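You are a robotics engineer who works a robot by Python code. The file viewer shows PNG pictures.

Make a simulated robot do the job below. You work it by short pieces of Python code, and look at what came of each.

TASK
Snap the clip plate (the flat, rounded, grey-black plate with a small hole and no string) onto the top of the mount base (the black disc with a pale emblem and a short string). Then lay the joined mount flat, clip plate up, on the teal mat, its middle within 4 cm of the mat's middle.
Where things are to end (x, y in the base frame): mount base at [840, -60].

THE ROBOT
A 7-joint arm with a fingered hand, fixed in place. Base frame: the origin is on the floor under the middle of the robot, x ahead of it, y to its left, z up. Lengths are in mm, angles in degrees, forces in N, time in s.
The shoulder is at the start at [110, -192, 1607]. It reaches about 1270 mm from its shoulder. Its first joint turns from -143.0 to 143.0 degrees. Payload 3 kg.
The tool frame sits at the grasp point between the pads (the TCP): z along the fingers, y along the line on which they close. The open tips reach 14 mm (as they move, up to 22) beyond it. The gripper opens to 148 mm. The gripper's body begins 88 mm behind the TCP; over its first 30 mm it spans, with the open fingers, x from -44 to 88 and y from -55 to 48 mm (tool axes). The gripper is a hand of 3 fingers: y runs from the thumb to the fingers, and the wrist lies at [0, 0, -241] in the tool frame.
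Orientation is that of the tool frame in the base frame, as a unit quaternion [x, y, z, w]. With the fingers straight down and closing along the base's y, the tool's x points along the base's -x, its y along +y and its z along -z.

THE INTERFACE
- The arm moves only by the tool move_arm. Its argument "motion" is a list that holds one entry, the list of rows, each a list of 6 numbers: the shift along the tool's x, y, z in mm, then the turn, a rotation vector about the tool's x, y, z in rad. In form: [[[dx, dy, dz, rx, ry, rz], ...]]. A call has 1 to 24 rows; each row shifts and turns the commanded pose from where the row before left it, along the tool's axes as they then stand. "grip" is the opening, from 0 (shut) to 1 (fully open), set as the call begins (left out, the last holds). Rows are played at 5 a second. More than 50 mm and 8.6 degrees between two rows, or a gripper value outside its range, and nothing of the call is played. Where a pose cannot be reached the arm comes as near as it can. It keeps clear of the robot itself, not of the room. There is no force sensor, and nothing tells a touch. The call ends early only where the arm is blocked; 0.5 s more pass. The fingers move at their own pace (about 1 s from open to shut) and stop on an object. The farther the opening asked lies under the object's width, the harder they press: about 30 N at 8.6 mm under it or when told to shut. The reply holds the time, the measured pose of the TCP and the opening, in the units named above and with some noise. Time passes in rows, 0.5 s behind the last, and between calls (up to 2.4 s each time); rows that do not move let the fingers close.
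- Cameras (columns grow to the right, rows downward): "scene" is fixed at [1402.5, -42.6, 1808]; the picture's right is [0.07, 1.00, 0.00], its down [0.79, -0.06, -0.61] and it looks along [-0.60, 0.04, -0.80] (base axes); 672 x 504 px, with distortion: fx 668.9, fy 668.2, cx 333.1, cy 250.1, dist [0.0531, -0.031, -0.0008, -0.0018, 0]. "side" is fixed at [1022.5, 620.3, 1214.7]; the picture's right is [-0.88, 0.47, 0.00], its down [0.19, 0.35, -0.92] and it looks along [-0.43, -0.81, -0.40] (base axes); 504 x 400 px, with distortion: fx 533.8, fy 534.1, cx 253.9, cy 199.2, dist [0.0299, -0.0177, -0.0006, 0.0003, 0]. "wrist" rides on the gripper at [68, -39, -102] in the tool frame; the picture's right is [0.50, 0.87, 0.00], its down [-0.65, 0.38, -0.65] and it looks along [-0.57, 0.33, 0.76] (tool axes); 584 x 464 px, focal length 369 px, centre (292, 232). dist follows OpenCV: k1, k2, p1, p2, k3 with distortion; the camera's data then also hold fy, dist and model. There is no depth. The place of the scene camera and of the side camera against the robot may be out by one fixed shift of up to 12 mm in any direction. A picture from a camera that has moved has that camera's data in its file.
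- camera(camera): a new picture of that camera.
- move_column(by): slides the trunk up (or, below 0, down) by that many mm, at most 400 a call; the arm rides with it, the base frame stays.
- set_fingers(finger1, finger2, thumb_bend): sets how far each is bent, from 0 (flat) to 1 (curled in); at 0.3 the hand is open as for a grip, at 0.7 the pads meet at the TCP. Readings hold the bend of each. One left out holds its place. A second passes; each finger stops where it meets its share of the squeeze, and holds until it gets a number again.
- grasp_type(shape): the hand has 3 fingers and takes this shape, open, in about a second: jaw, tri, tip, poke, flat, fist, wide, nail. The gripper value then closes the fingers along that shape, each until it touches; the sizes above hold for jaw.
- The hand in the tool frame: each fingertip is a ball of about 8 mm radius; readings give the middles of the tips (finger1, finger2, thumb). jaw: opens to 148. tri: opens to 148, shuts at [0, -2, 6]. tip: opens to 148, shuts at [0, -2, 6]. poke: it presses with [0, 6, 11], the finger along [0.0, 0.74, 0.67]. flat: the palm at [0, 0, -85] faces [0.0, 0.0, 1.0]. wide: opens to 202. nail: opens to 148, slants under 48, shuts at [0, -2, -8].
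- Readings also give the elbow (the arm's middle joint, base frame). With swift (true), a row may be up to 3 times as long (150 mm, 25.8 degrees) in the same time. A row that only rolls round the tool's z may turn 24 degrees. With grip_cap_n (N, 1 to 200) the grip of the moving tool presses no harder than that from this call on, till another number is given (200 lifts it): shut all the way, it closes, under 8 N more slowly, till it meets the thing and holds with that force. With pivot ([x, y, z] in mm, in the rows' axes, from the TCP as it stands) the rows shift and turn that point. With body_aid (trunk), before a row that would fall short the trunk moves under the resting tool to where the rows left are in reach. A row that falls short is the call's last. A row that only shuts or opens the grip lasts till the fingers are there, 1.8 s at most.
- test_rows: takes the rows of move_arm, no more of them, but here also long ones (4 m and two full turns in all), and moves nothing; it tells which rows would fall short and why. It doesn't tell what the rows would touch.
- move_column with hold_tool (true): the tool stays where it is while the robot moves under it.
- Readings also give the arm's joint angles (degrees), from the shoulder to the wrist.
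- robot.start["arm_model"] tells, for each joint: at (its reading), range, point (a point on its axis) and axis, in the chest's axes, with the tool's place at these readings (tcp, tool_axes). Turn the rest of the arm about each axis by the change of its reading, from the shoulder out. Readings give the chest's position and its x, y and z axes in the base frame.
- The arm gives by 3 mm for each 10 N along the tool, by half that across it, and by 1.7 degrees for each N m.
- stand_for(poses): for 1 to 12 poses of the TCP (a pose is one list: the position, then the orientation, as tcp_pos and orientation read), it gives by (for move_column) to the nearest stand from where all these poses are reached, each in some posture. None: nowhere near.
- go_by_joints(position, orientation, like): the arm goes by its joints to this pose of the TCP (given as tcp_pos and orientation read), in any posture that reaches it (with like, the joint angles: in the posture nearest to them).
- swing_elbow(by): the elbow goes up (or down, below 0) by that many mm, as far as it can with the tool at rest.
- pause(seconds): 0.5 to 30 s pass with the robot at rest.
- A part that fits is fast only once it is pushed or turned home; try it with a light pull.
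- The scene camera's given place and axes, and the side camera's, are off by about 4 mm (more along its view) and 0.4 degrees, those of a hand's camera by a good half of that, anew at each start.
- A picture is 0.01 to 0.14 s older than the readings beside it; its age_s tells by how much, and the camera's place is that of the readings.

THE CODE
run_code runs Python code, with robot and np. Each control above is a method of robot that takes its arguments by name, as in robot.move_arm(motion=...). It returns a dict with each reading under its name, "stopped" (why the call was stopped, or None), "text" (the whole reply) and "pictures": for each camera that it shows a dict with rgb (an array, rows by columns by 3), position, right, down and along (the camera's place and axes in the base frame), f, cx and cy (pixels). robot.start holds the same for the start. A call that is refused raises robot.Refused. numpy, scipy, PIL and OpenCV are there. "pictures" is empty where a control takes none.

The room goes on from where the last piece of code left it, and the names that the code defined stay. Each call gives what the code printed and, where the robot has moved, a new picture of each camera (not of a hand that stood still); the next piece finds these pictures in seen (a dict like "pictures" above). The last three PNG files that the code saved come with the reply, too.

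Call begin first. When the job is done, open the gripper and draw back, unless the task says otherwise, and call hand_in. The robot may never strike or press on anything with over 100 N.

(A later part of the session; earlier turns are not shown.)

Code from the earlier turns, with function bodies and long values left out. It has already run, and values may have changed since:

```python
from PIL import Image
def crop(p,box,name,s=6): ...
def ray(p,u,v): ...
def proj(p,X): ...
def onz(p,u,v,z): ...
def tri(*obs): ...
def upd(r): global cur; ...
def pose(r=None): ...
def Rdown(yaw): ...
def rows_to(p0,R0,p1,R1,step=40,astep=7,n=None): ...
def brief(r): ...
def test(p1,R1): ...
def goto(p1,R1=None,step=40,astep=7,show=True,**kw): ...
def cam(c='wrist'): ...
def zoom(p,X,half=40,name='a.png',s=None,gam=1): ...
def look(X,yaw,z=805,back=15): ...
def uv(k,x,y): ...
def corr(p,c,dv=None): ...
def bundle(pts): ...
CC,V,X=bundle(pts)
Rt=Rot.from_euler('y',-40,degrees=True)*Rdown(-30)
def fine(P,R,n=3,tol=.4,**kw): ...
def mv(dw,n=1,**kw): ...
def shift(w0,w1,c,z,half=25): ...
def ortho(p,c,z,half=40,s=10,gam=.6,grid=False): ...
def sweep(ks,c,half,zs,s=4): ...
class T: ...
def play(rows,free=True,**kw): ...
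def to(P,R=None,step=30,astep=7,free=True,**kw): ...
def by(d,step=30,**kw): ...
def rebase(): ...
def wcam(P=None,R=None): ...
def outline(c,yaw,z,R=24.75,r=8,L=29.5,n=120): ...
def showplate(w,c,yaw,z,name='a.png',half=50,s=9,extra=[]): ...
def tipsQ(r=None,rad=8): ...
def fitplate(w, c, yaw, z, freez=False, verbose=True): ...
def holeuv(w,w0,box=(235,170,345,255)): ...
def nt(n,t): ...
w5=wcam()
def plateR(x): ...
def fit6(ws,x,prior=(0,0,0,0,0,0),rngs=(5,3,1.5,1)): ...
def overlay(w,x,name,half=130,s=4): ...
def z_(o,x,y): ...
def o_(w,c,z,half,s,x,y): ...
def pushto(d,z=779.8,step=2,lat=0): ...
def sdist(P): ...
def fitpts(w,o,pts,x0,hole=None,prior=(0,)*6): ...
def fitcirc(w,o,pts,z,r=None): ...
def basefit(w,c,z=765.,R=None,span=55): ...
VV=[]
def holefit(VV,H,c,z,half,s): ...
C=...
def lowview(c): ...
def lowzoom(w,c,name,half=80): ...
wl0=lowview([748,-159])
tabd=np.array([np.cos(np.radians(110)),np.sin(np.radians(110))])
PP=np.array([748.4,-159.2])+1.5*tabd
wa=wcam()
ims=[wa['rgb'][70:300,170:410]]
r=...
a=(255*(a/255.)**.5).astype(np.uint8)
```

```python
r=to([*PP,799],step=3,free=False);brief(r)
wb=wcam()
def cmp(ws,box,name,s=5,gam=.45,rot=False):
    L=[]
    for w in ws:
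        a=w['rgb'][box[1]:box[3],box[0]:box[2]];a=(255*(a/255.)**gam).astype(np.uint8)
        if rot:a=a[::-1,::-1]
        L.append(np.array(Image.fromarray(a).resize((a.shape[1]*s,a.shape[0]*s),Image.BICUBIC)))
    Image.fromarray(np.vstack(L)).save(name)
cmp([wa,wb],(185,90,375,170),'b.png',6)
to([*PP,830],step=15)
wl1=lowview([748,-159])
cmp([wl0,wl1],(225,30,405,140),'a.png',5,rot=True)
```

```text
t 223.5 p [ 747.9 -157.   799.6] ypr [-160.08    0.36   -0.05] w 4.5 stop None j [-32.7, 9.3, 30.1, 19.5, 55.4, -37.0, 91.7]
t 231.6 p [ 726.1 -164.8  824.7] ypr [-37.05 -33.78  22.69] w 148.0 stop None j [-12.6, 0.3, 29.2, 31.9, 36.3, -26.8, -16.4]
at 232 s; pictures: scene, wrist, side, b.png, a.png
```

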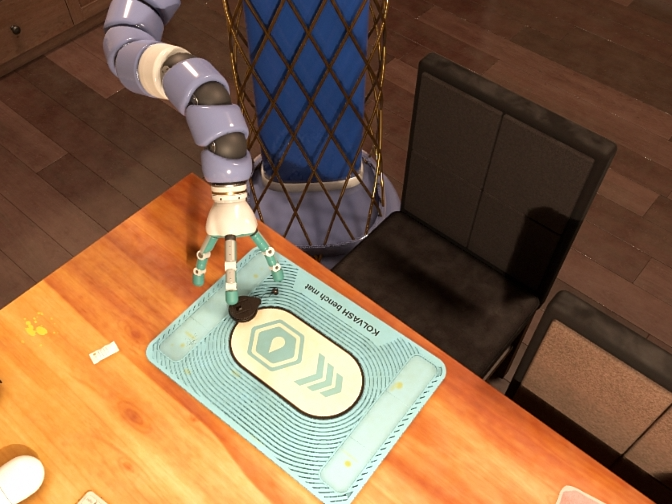

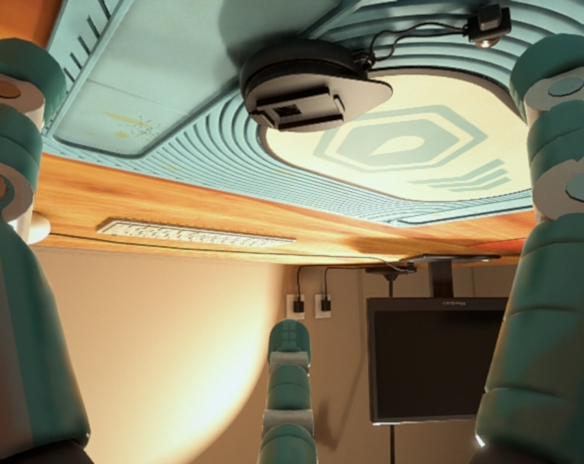

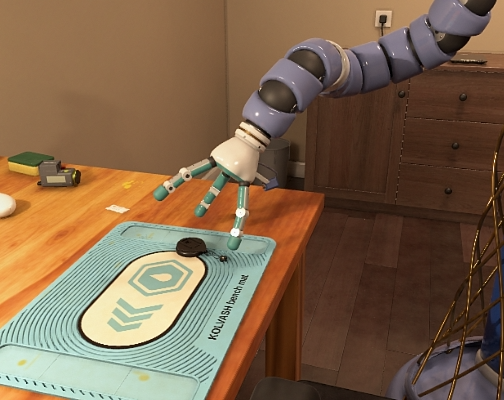

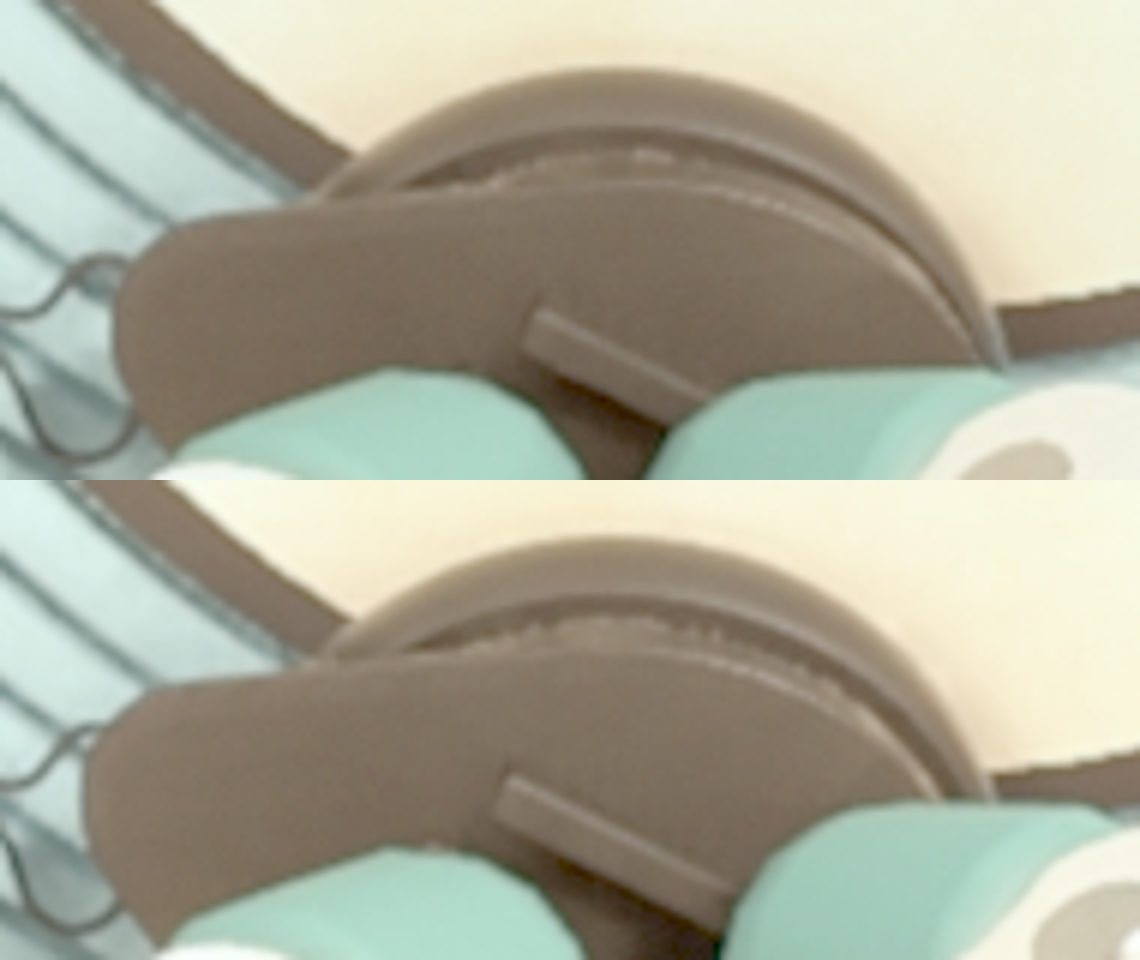

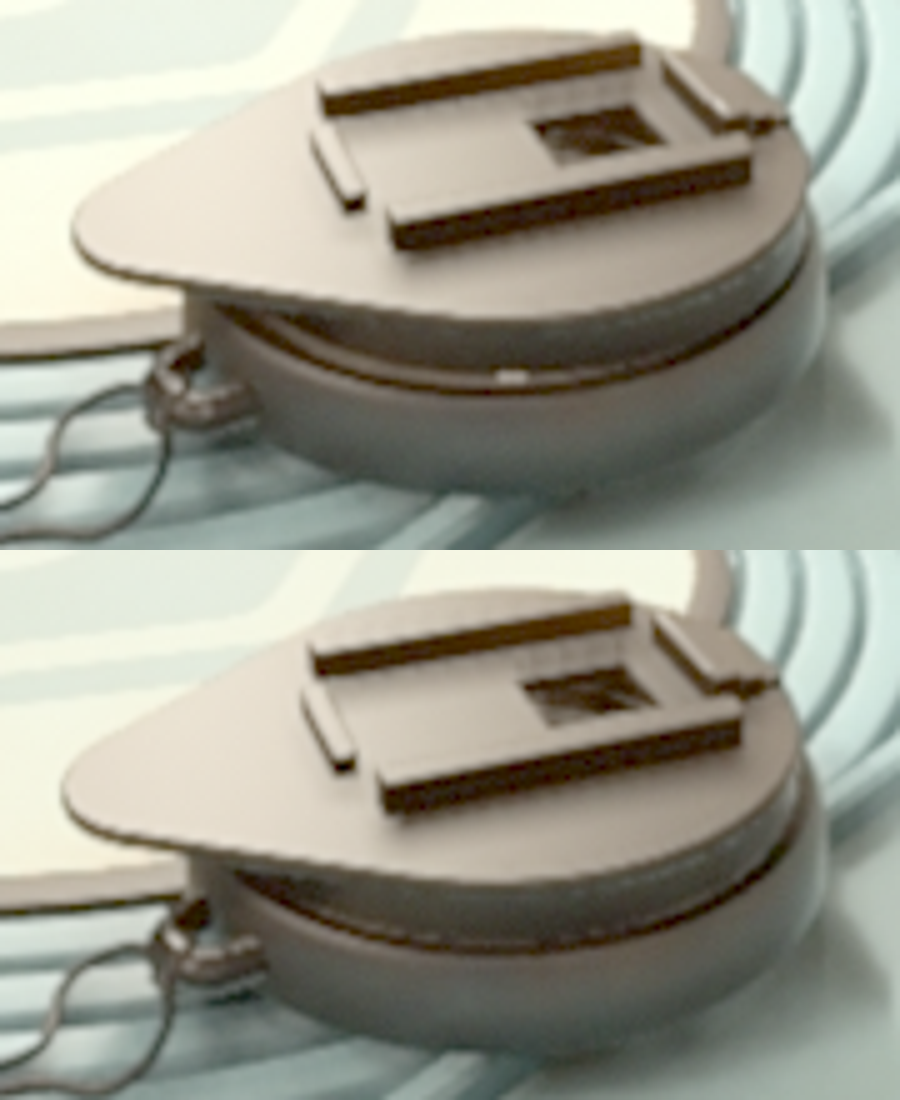

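```python
to([735,-163,850],Rt,step=14)
to([745,-150,840],Rdown(-30),astep=6)
r=to([740,-144,820],Rdown(-170),astep=8)
r=upd(robot.set_fingers(finger1=.12,finger2=.12,thumb_bend=.62));r=upd(robot.pause(seconds=.5));print(r['fingertips'])
tipW=np.array([747.6,-158.7])+33*tabd
P=tipW-T.R.apply(r['fingertips'][2])[:2];print(P)
r=to([*P,798],step=7);brief(r)
ws=[wcam()];ss=[cam('side')]
for z in(794,793,792,791):
    r=to([*P,z],step=1.5,free=False);ws.append(wcam());ss.append(cam('side'));print(z,r['tcp_pos'],r['fingertips'][2])
def grid(ws,box,name,s=2,gam=.5,nc=3):
    L=[(255*(w['rgb'][box[1]:box[3],box[0]:box[2]]/255.)**gam).astype(np.uint8) for w in ws]
    while len(L)%nc:L.append(L[0]*0)
    a=np.vstack([np.hstack(L[i:i+nc]) for i in range(0,len(L),nc)])
    Image.fromarray(a).resize((a.shape[1]*s,a.shape[0]*s),Image.BICUBIC).save(name)
grid(ws,(190,90,440,290),'a.png');grid(ss,(160,222,230,272),'b.png',7)
```

```text
[[89.2, 51.0, -4.1], [-88.0, 51.5, -4.9], [0.3, -21.7, 4.8]]
[ 739.79 -149.11]
t 241.7 p [ 738.9 -149.2  799.6] ypr [-170.02    0.26   -0.32] w 98.7 stop None j [-31.5, 9.0, 29.3, 20.3, 55.3, -37.4, 103.5]
794 [738.5, -148.5, 794.4] [-0.2, -19.1, 4.1]
793 [738.8, -149.3, 794.2] [-0.2, -19.1, 4.1]
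792 [737.7, -148.6, 793.9] [-0.2, -19.1, 4.1]
791 [739.0, -149.5, 792.5] [-0.2, -19.1, 4.1]
at 244 s; pictures: scene, wrist, side, a.png, b.png
```

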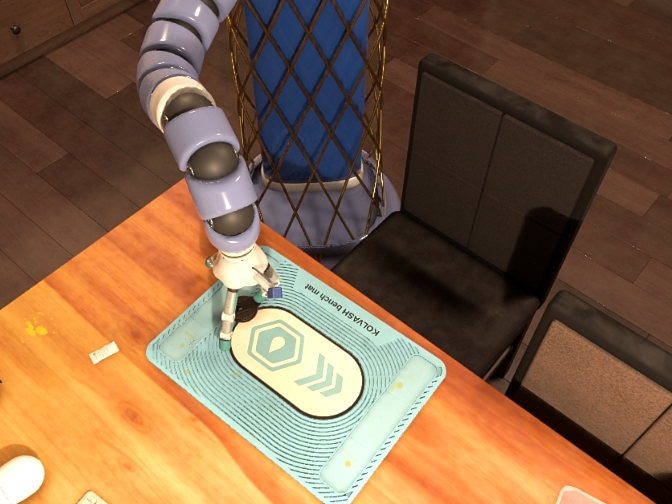

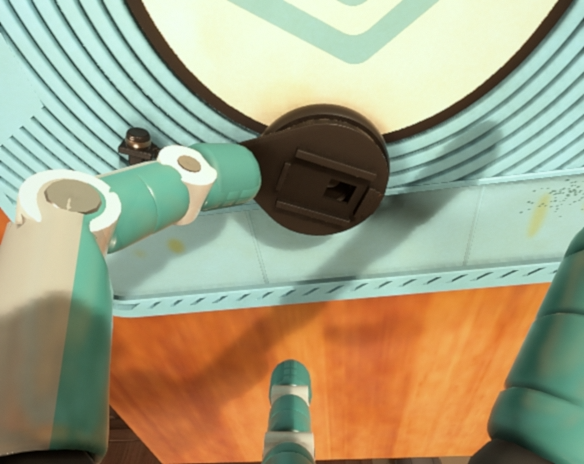

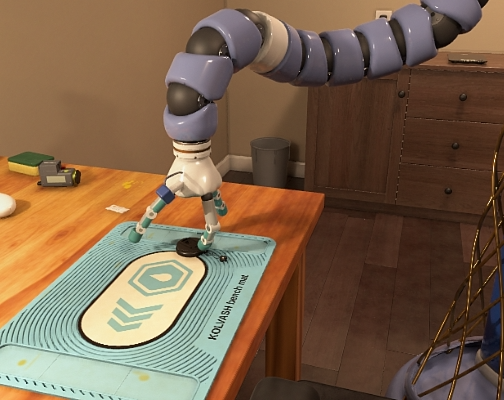

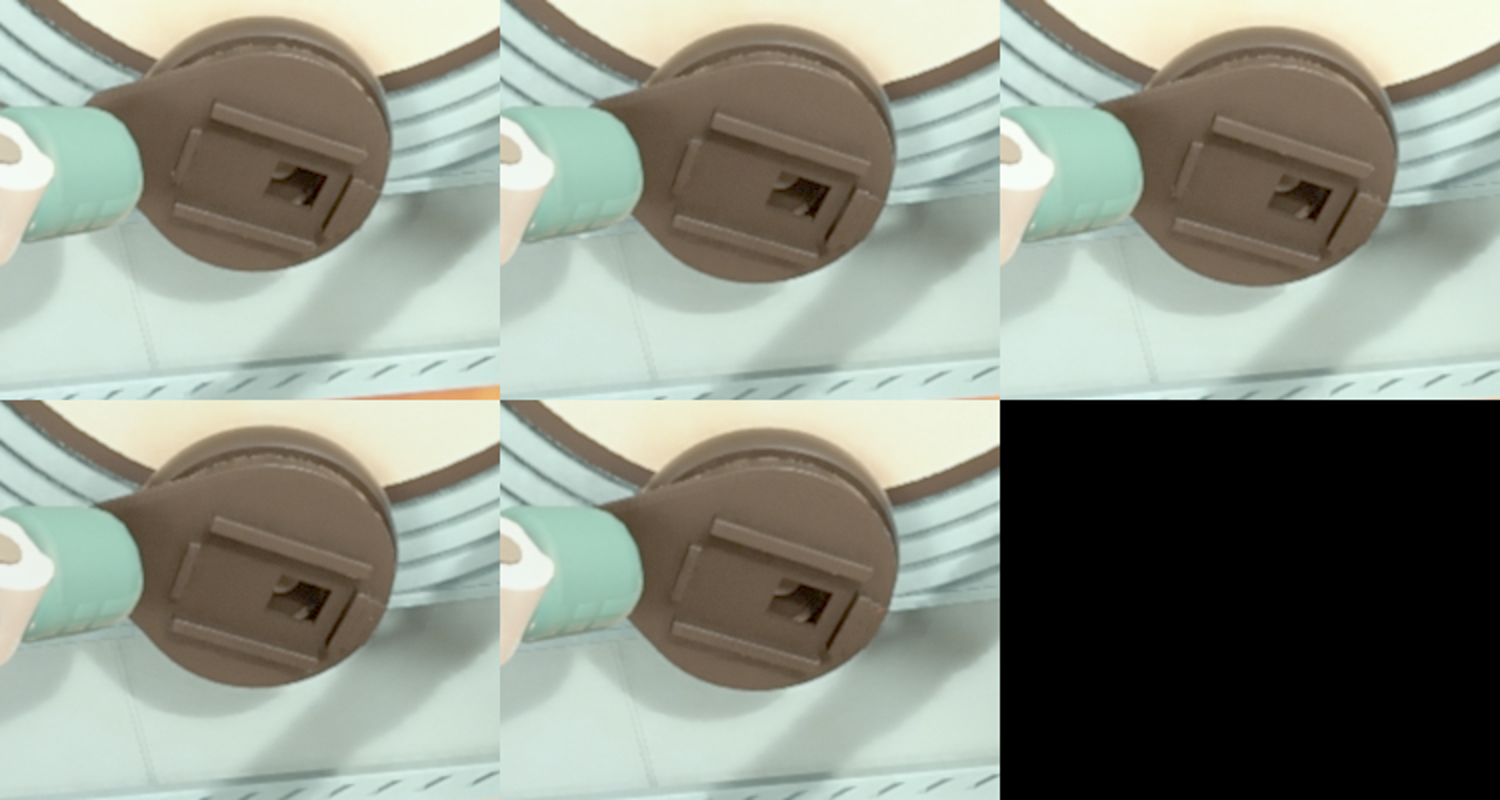

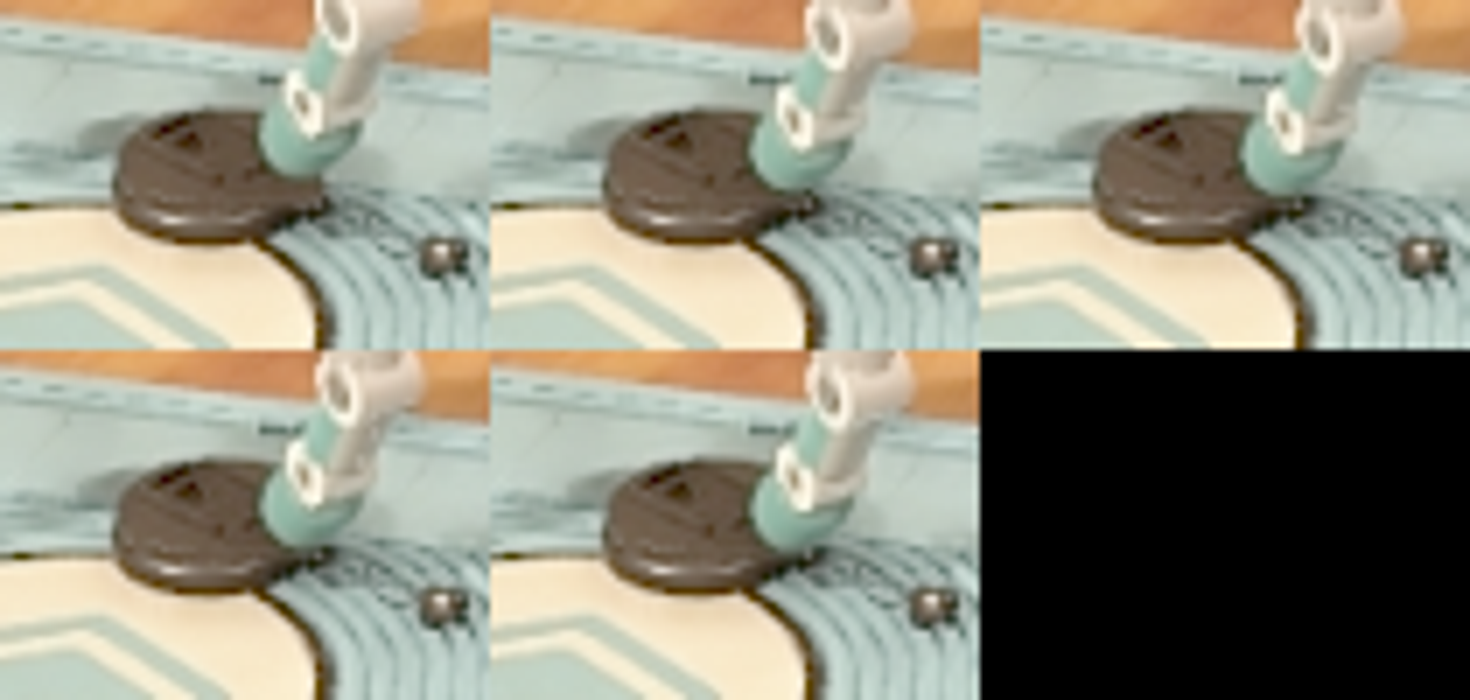

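```python
to([*P,794],step=3,free=False)
P2=P+3.2*tabd+[.8,0]
to([*P2,794],step=3,free=False)
ws=[wcam()];ss=[cam('side')]
for z in(791,790,789,788):
    r=to([*P2,z],step=1.5,free=False);ws.append(wcam());ss.append(cam('side'));print(z,r['tcp_pos'],r['fingertips'][2])
grid(ws,(190,90,440,290),'a.png');grid(ss,(160,222,230,272),'b.png',7)
```

```text
791 [738.8, -146.0, 793.1] [-0.2, -19.1, 4.1]
790 [739.0, -146.0, 791.7] [-0.2, -19.1, 4.1]
789 [739.5, -145.6, 791.0] [-0.2, -19.1, 4.1]
788 [739.0, -146.0, 788.6] [-0.2, -18.6, 1.9]
at 248 s; pictures: scene, wrist, side, a.png, b.png
```

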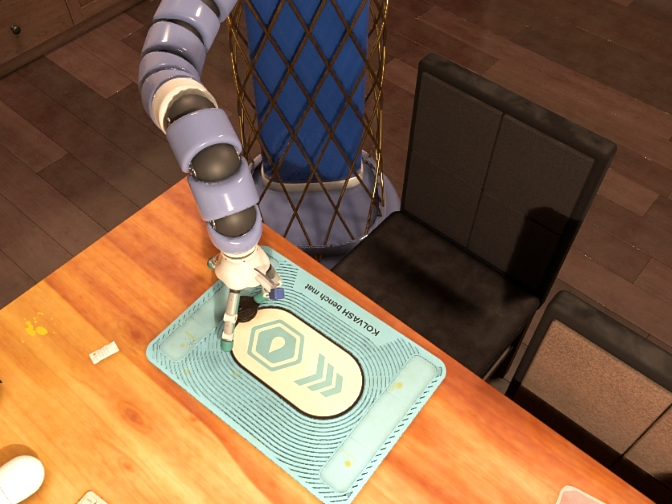

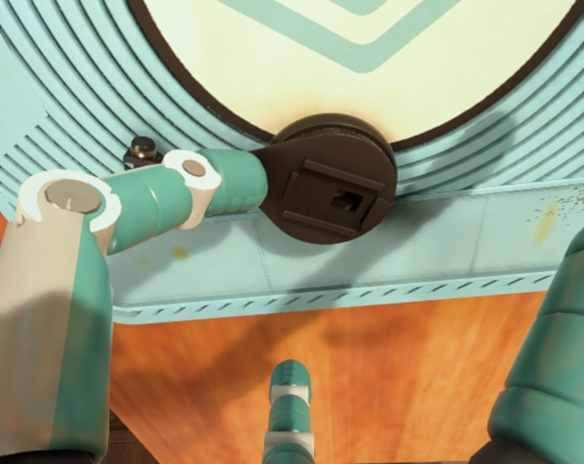

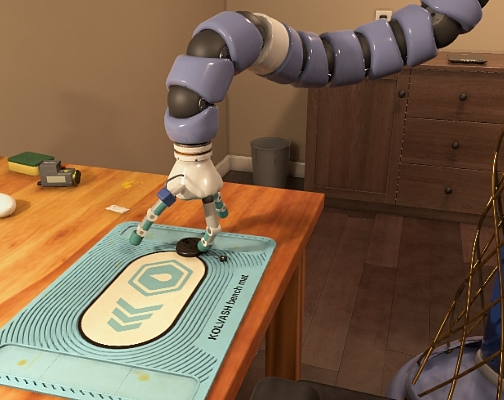

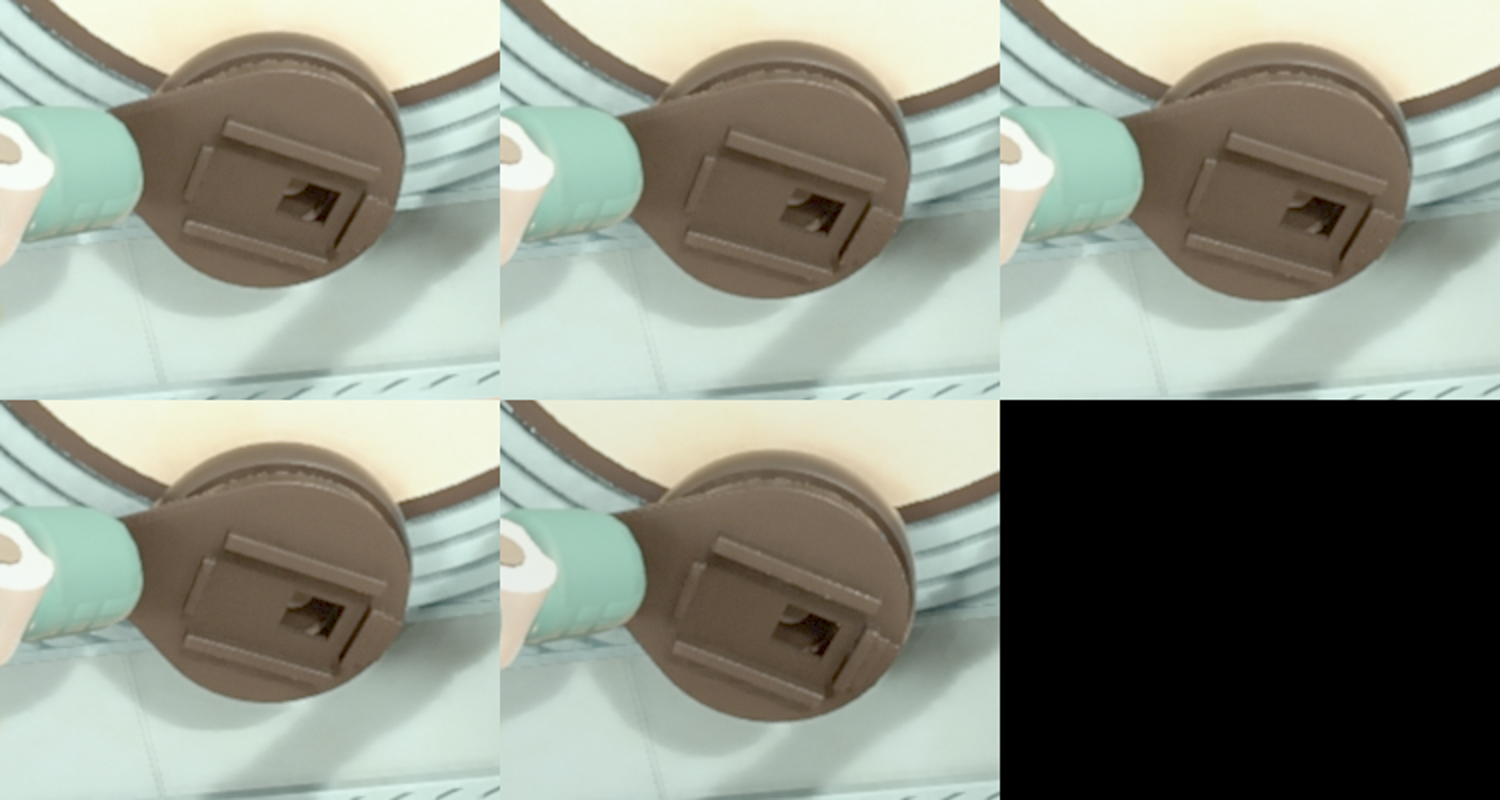

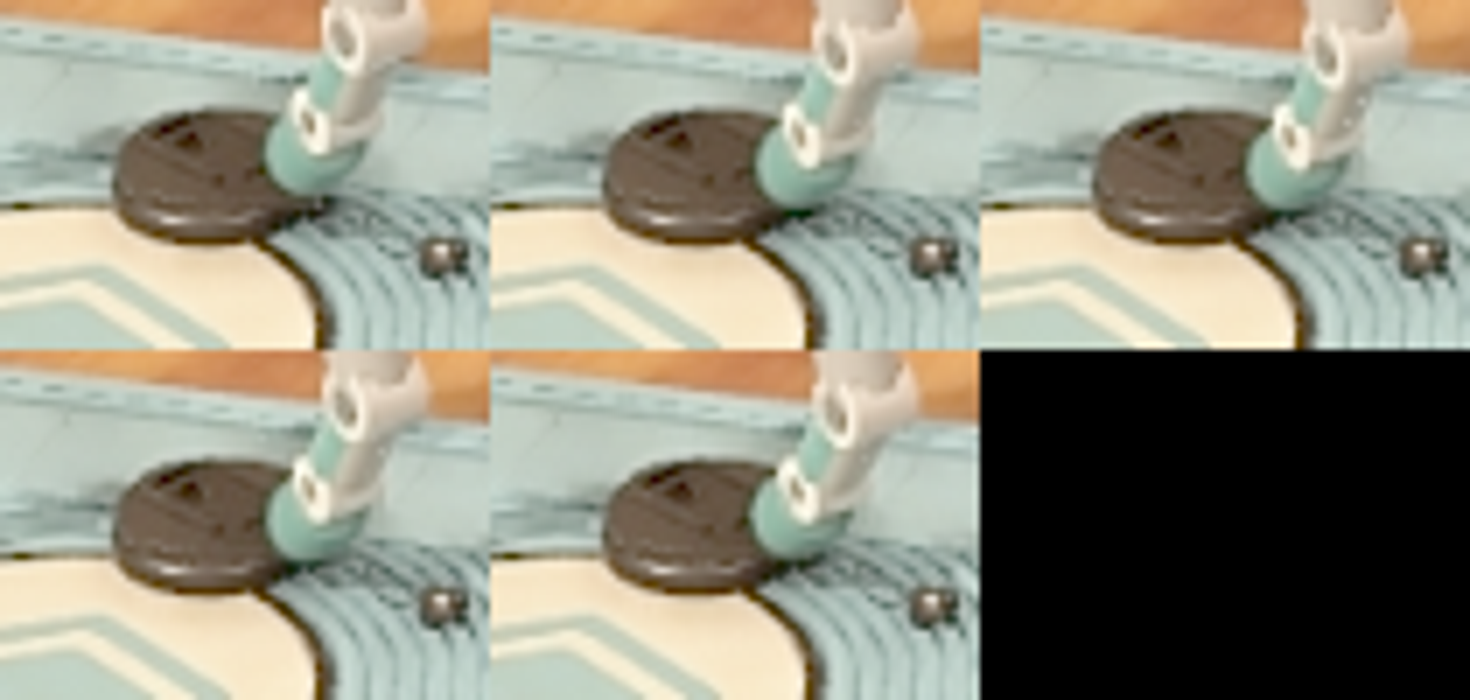

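```python
r=to([*P2,800],step=3,free=False);brief(r)
cmp([ws[3],ws[4]],(245,100,425,275),'a.png',4,gam=.45)
a=np.array(Image.open('a.png'));Image.fromarray(np.hstack([a[:700],a[700:]])).save('a.png')
```

```text
t 249.6 p [ 738.4 -145.3  800.7] ypr [-170.02    0.25   -0.21] w 99.4 stop None j [-31.2, 9.1, 28.9, 20.5, 54.9, -37.6, 103.9]
at 250 s; pictures: scene, wrist, side, a.png
```

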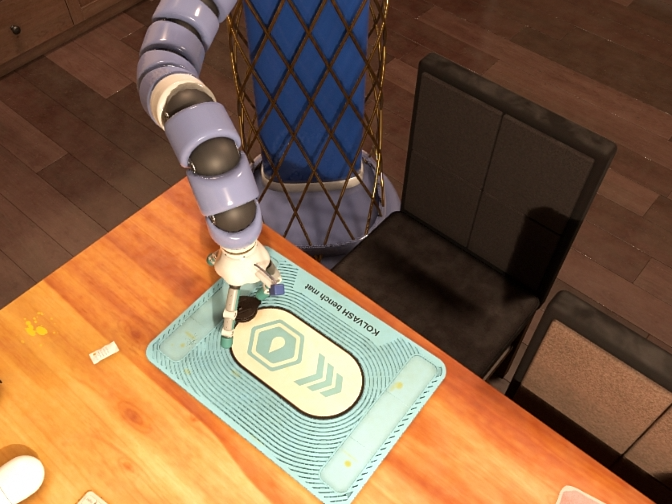

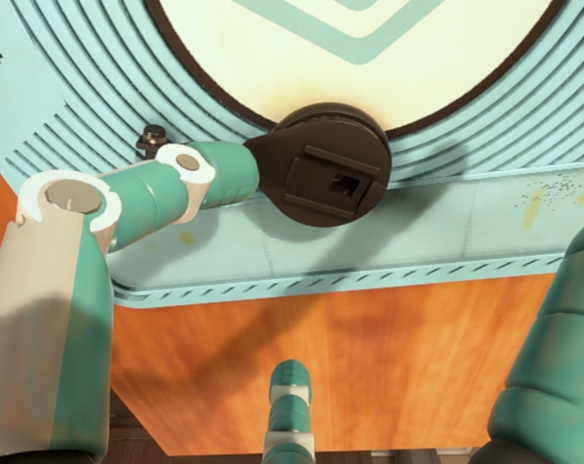

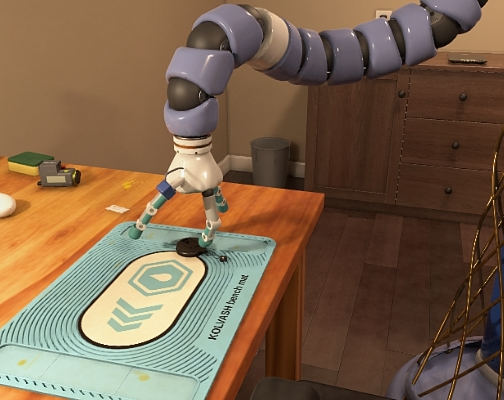

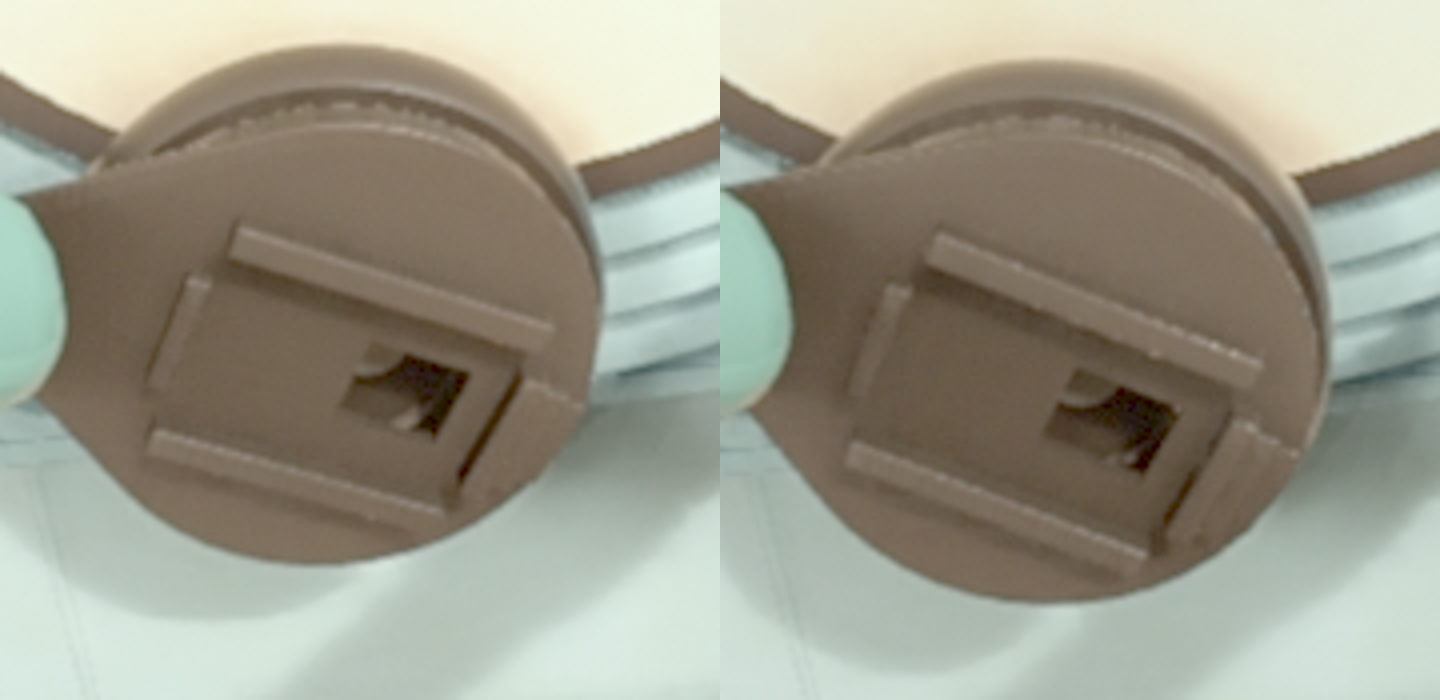

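```python
P3=P2+2*tabd
to([*P3,793],step=3,free=False)
ws=[wcam()];ss=[cam('side')]
for z,e in((789,0),(788,0),(787,.5),(786,1),(785,1.5)):
    r=to([*(P3+e*tabd),z],step=2,free=False);ws.append(wcam());ss.append(cam('side'));print(z,r['tcp_pos'],r['fingertips'][2])
r=to([*P3,800],step=1.5,free=False)
grid(ws,(200,90,450,290),'a.png');grid(ss,(160,222,230,272),'b.png',7)
```

```text
789 [738.3, -144.4, 790.0] [0.1, -15.9, 0.9]
788 [737.3, -143.6, 789.0] [0.1, -15.9, 0.9]
787 [737.3, -143.6, 789.0] [0.4, -16.7, 0.8]
786 [738.4, -143.6, 788.1] [0.5, -17.4, 0.2]
785 [738.4, -142.5, 786.2] [-0.2, -18.0, 2.0]
at 258 s; pictures: scene, wrist, side, a.png, b.png
```

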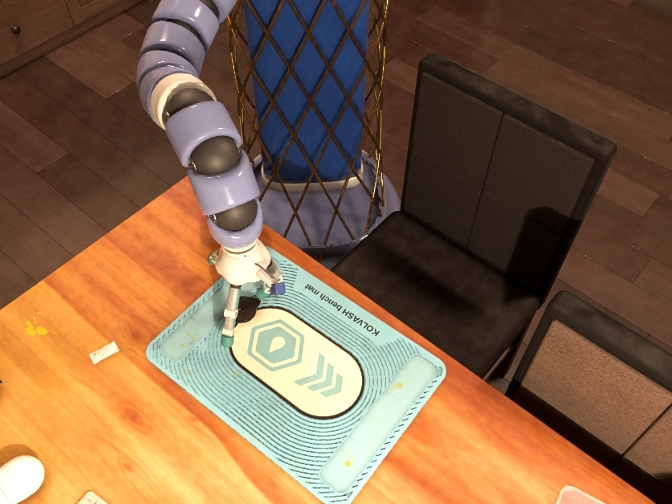

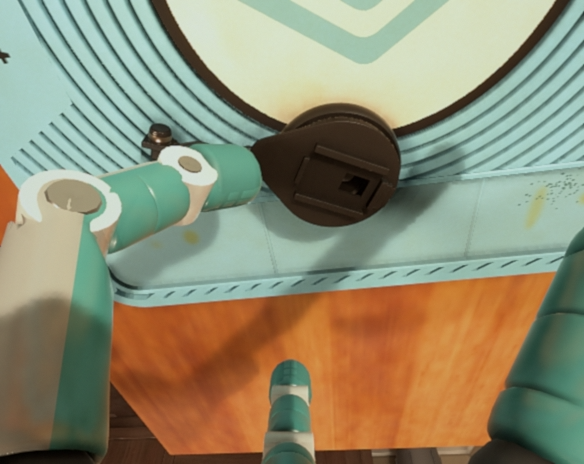

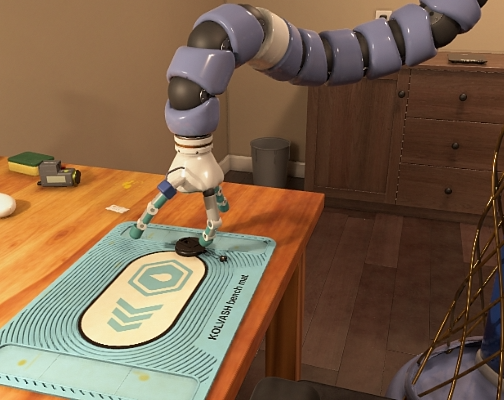

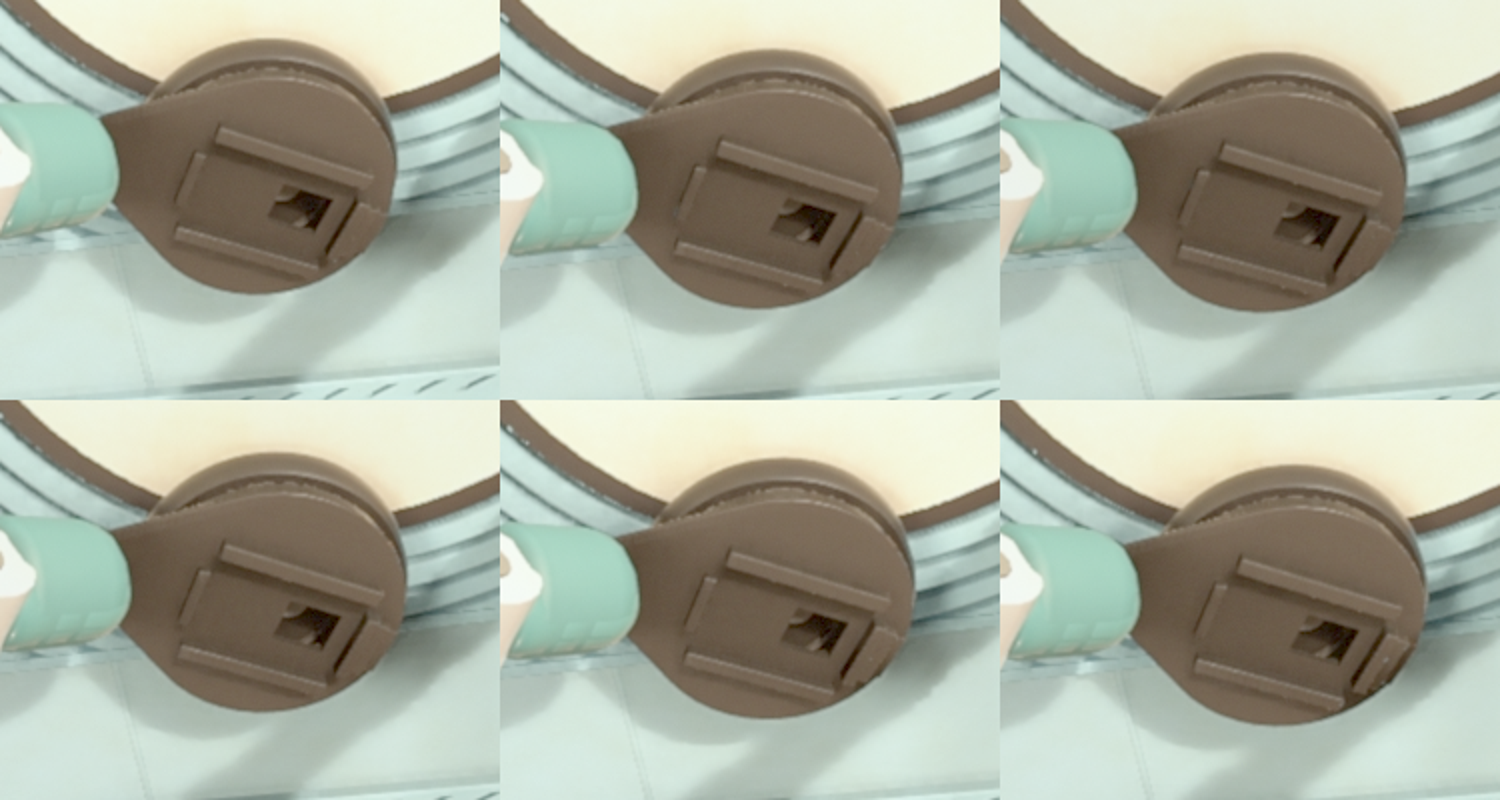

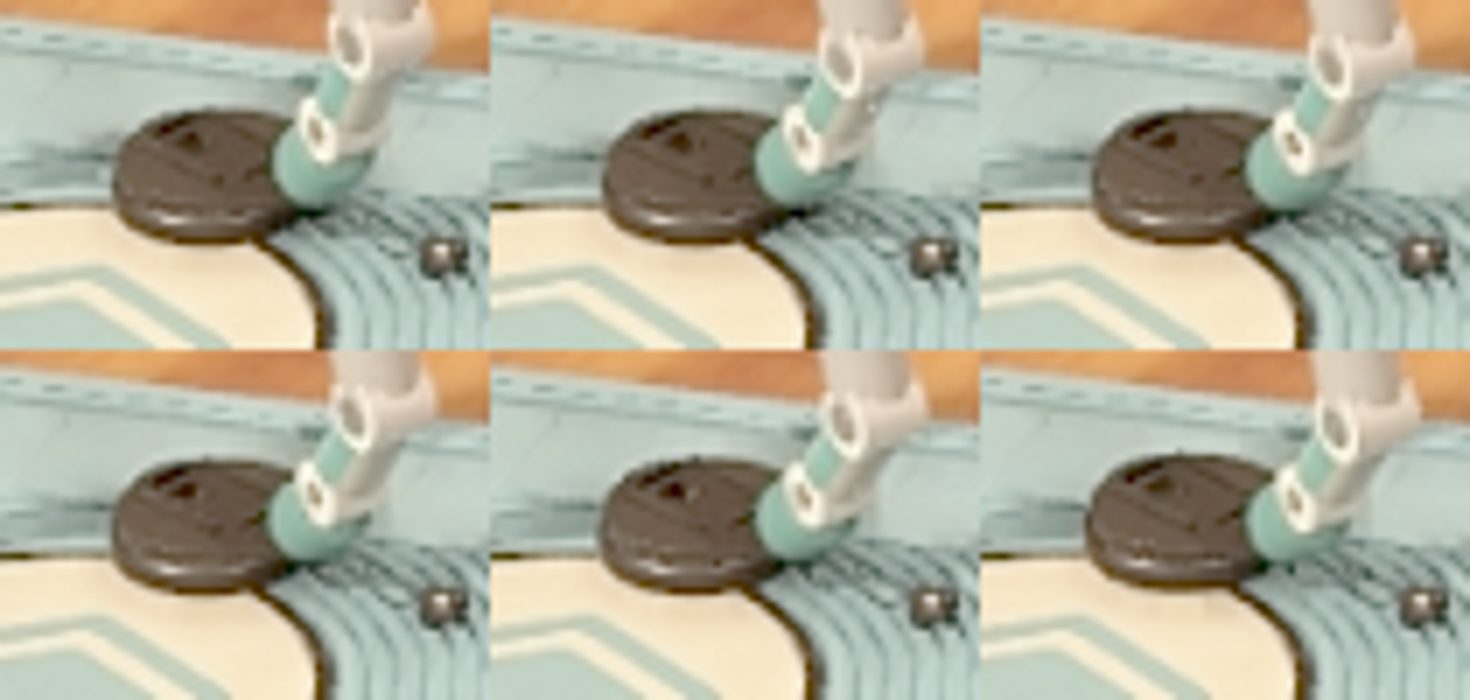

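```python
to([740,-150,812],step=8)
r=upd(robot.grasp_type(shape='tri'))
r=play([[0]*6]*3,grip=.45);print(r['fingertips'])
r=to([742,-165,802],step=8)
w=wcam();b,_=basefit(w,[748,-160],R=25.8)
Image.fromarray(ortho(w,[745,-150],777.4,45,10,gam=.45,grid=True)).save('a.png')
```

```text
[[35.1, 20.0, 5.9], [-34.9, 19.7, 5.9], [0.6, -40.6, 5.7]]
base [ 749.28 -161.32   25.8 ] 53 0.53
at 263 s; pictures: scene, wrist, side, a.png
```

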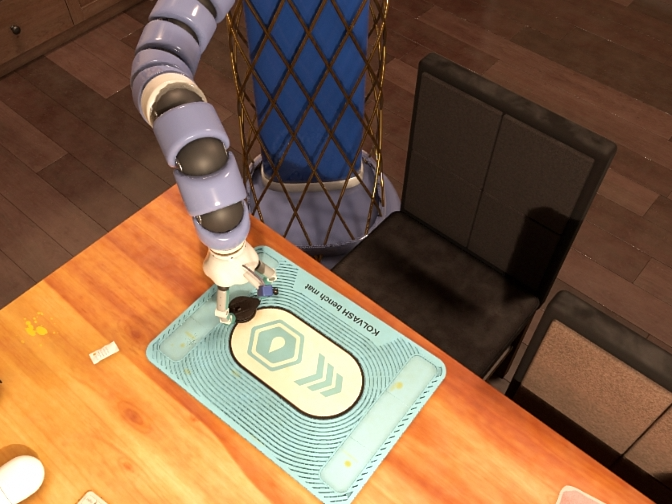

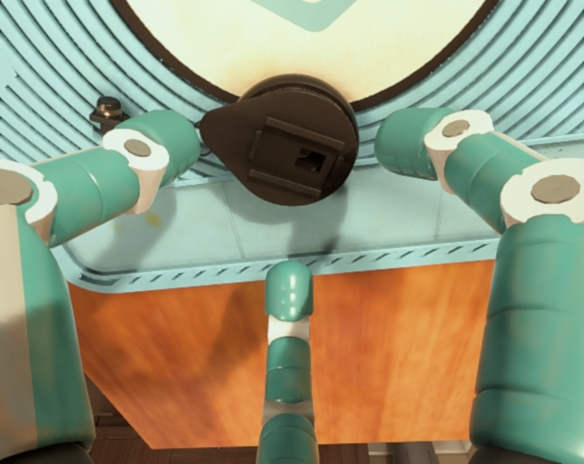

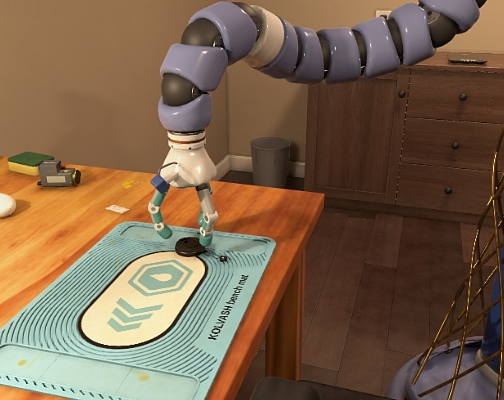

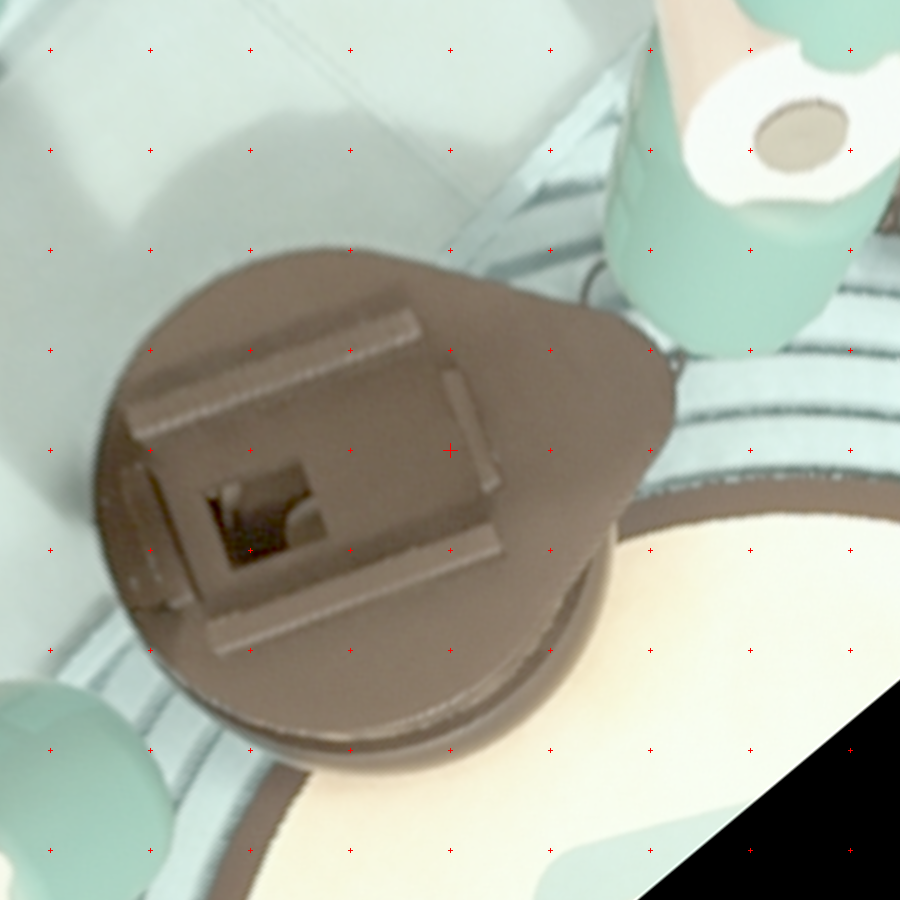

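```python
P4=np.array([738.6,-131.0])-T.R.apply([.3,-40.6,0])[:2]
to([*P4,796],step=3)
ws=[wcam()];ss=[cam('side')]
for z in(793,792,791,790,789):
    r=to([*P4,z],step=2,free=False);ws.append(wcam());ss.append(cam('side'));print(z,r['tcp_pos'],r['fingertips'][2])
r=to([*P4,798],step=1.,free=False)
grid(ws,(140,50,390,250),'a.png');grid(ss,(160,222,230,272),'b.png',7)
```

```text
793 [745.0, -169.6, 794.2] [0.6, -40.6, 5.7]
792 [746.3, -170.0, 793.0] [0.6, -40.6, 5.7]
791 [746.3, -170.2, 792.9] [0.6, -40.6, 5.7]
790 [745.1, -169.3, 791.8] [0.6, -40.6, 5.7]
789 [743.7, -168.6, 790.8] [0.6, -40.6, 5.7]
at 269 s; pictures: scene, wrist, side, a.png, b.png
```

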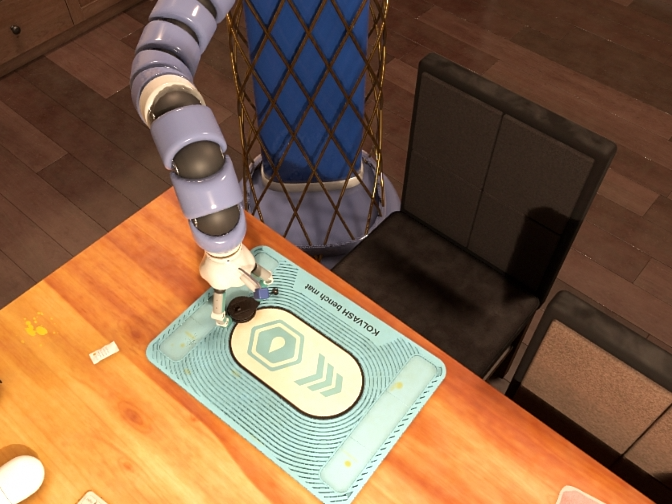

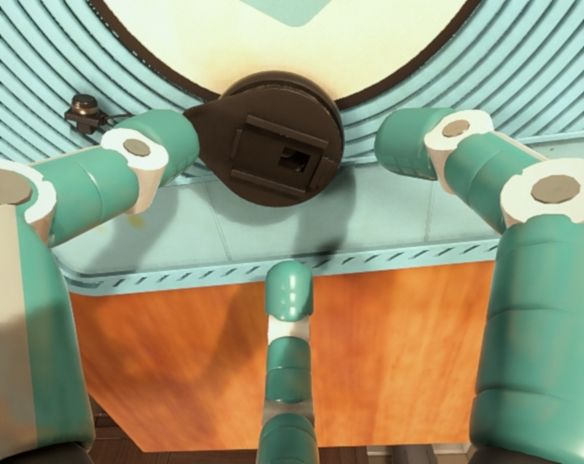

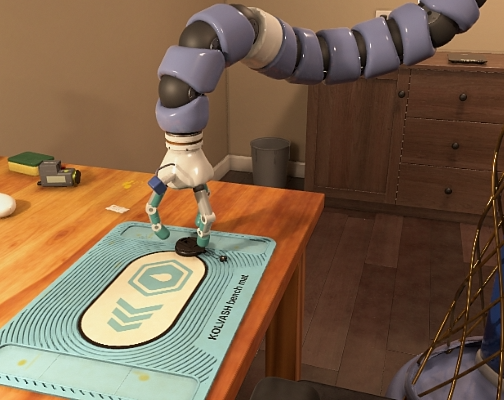

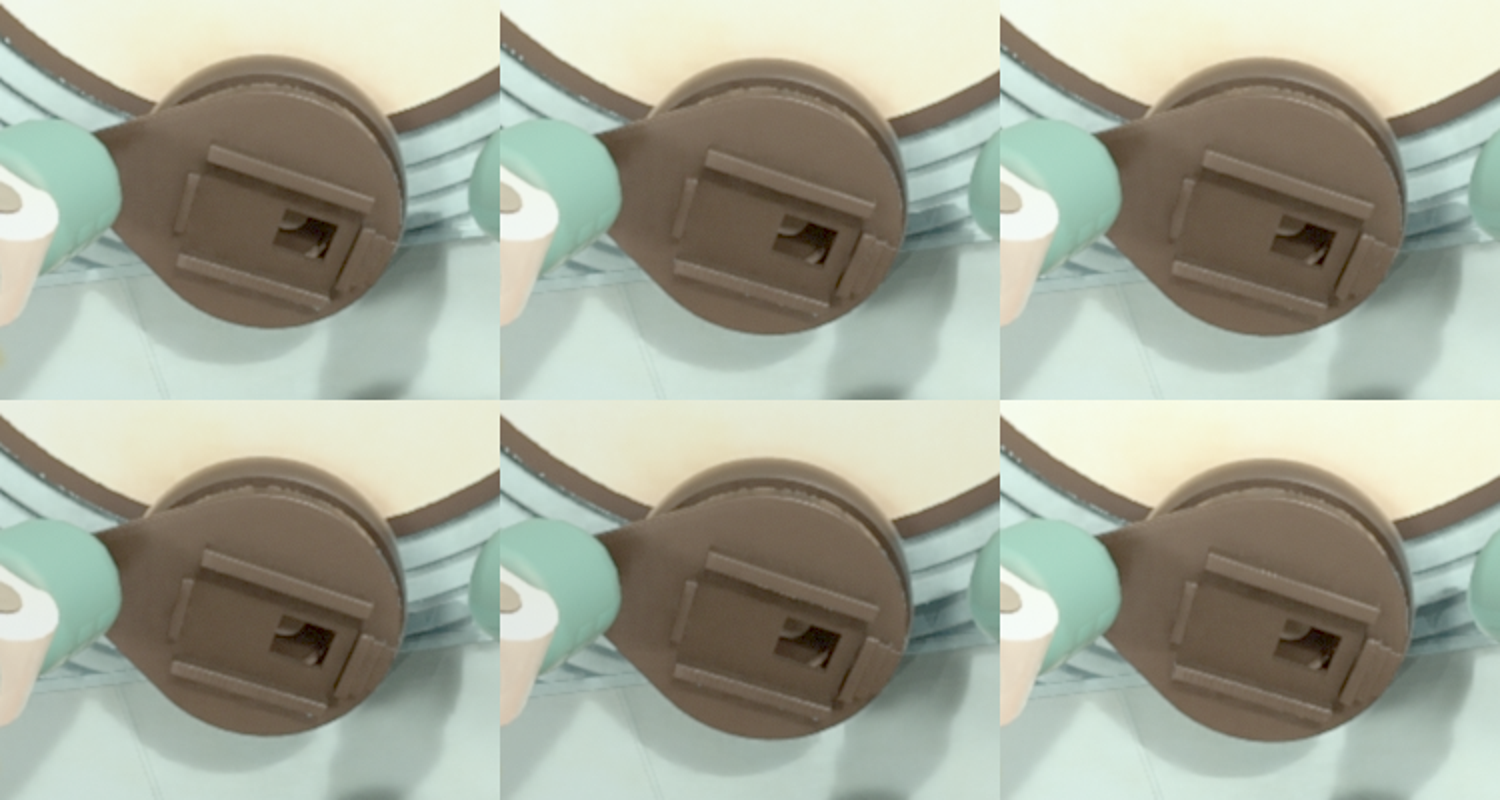

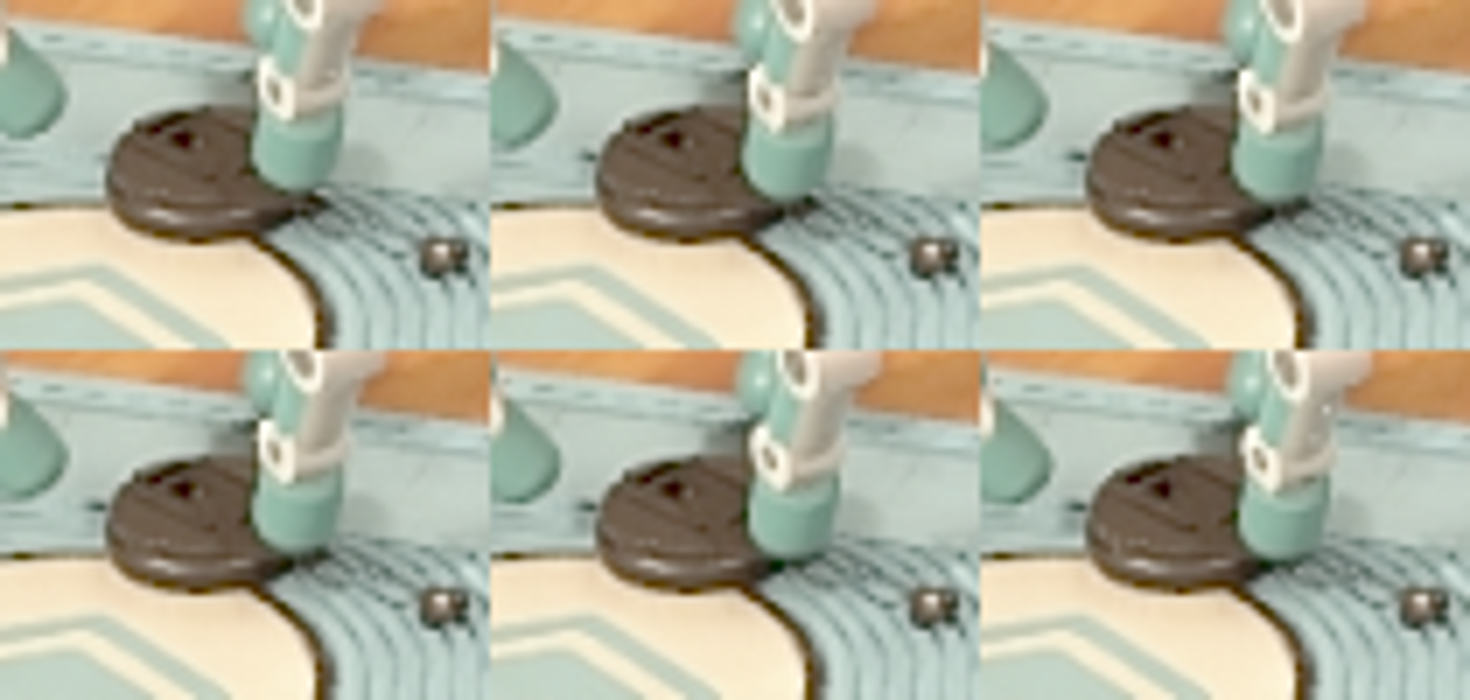

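```python
to([*P4,790],step=3,free=False)
ws=[wcam()];ss=[cam('side')]
for z in(788.5,787.5,786.5,785.5):
    r=to([*P4,z],step=2,free=False);ws.append(wcam());ss.append(cam('side'));print(z,r['tcp_pos'],r['fingertips'][2])
r=to([*P4,798],step=1.,free=False);ws.append(wcam());ss.append(cam('side'))
grid(ws,(140,50,390,250),'a.png');grid(ss,(160,222,230,272),'b.png',7)
```

```text
788.5 [745.2, -169.9, 789.2] [0.2, -41.6, 6.0]
787.5 [744.3, -170.7, 790.5] [-0.4, -41.5, 5.0]
786.5 [745.3, -169.7, 789.2] [-0.4, -41.5, 5.0]
785.5 [745.1, -169.9, 789.0] [-0.4, -41.5, 5.0]
at 276 s; pictures: scene, wrist, side, a.png, b.png
```

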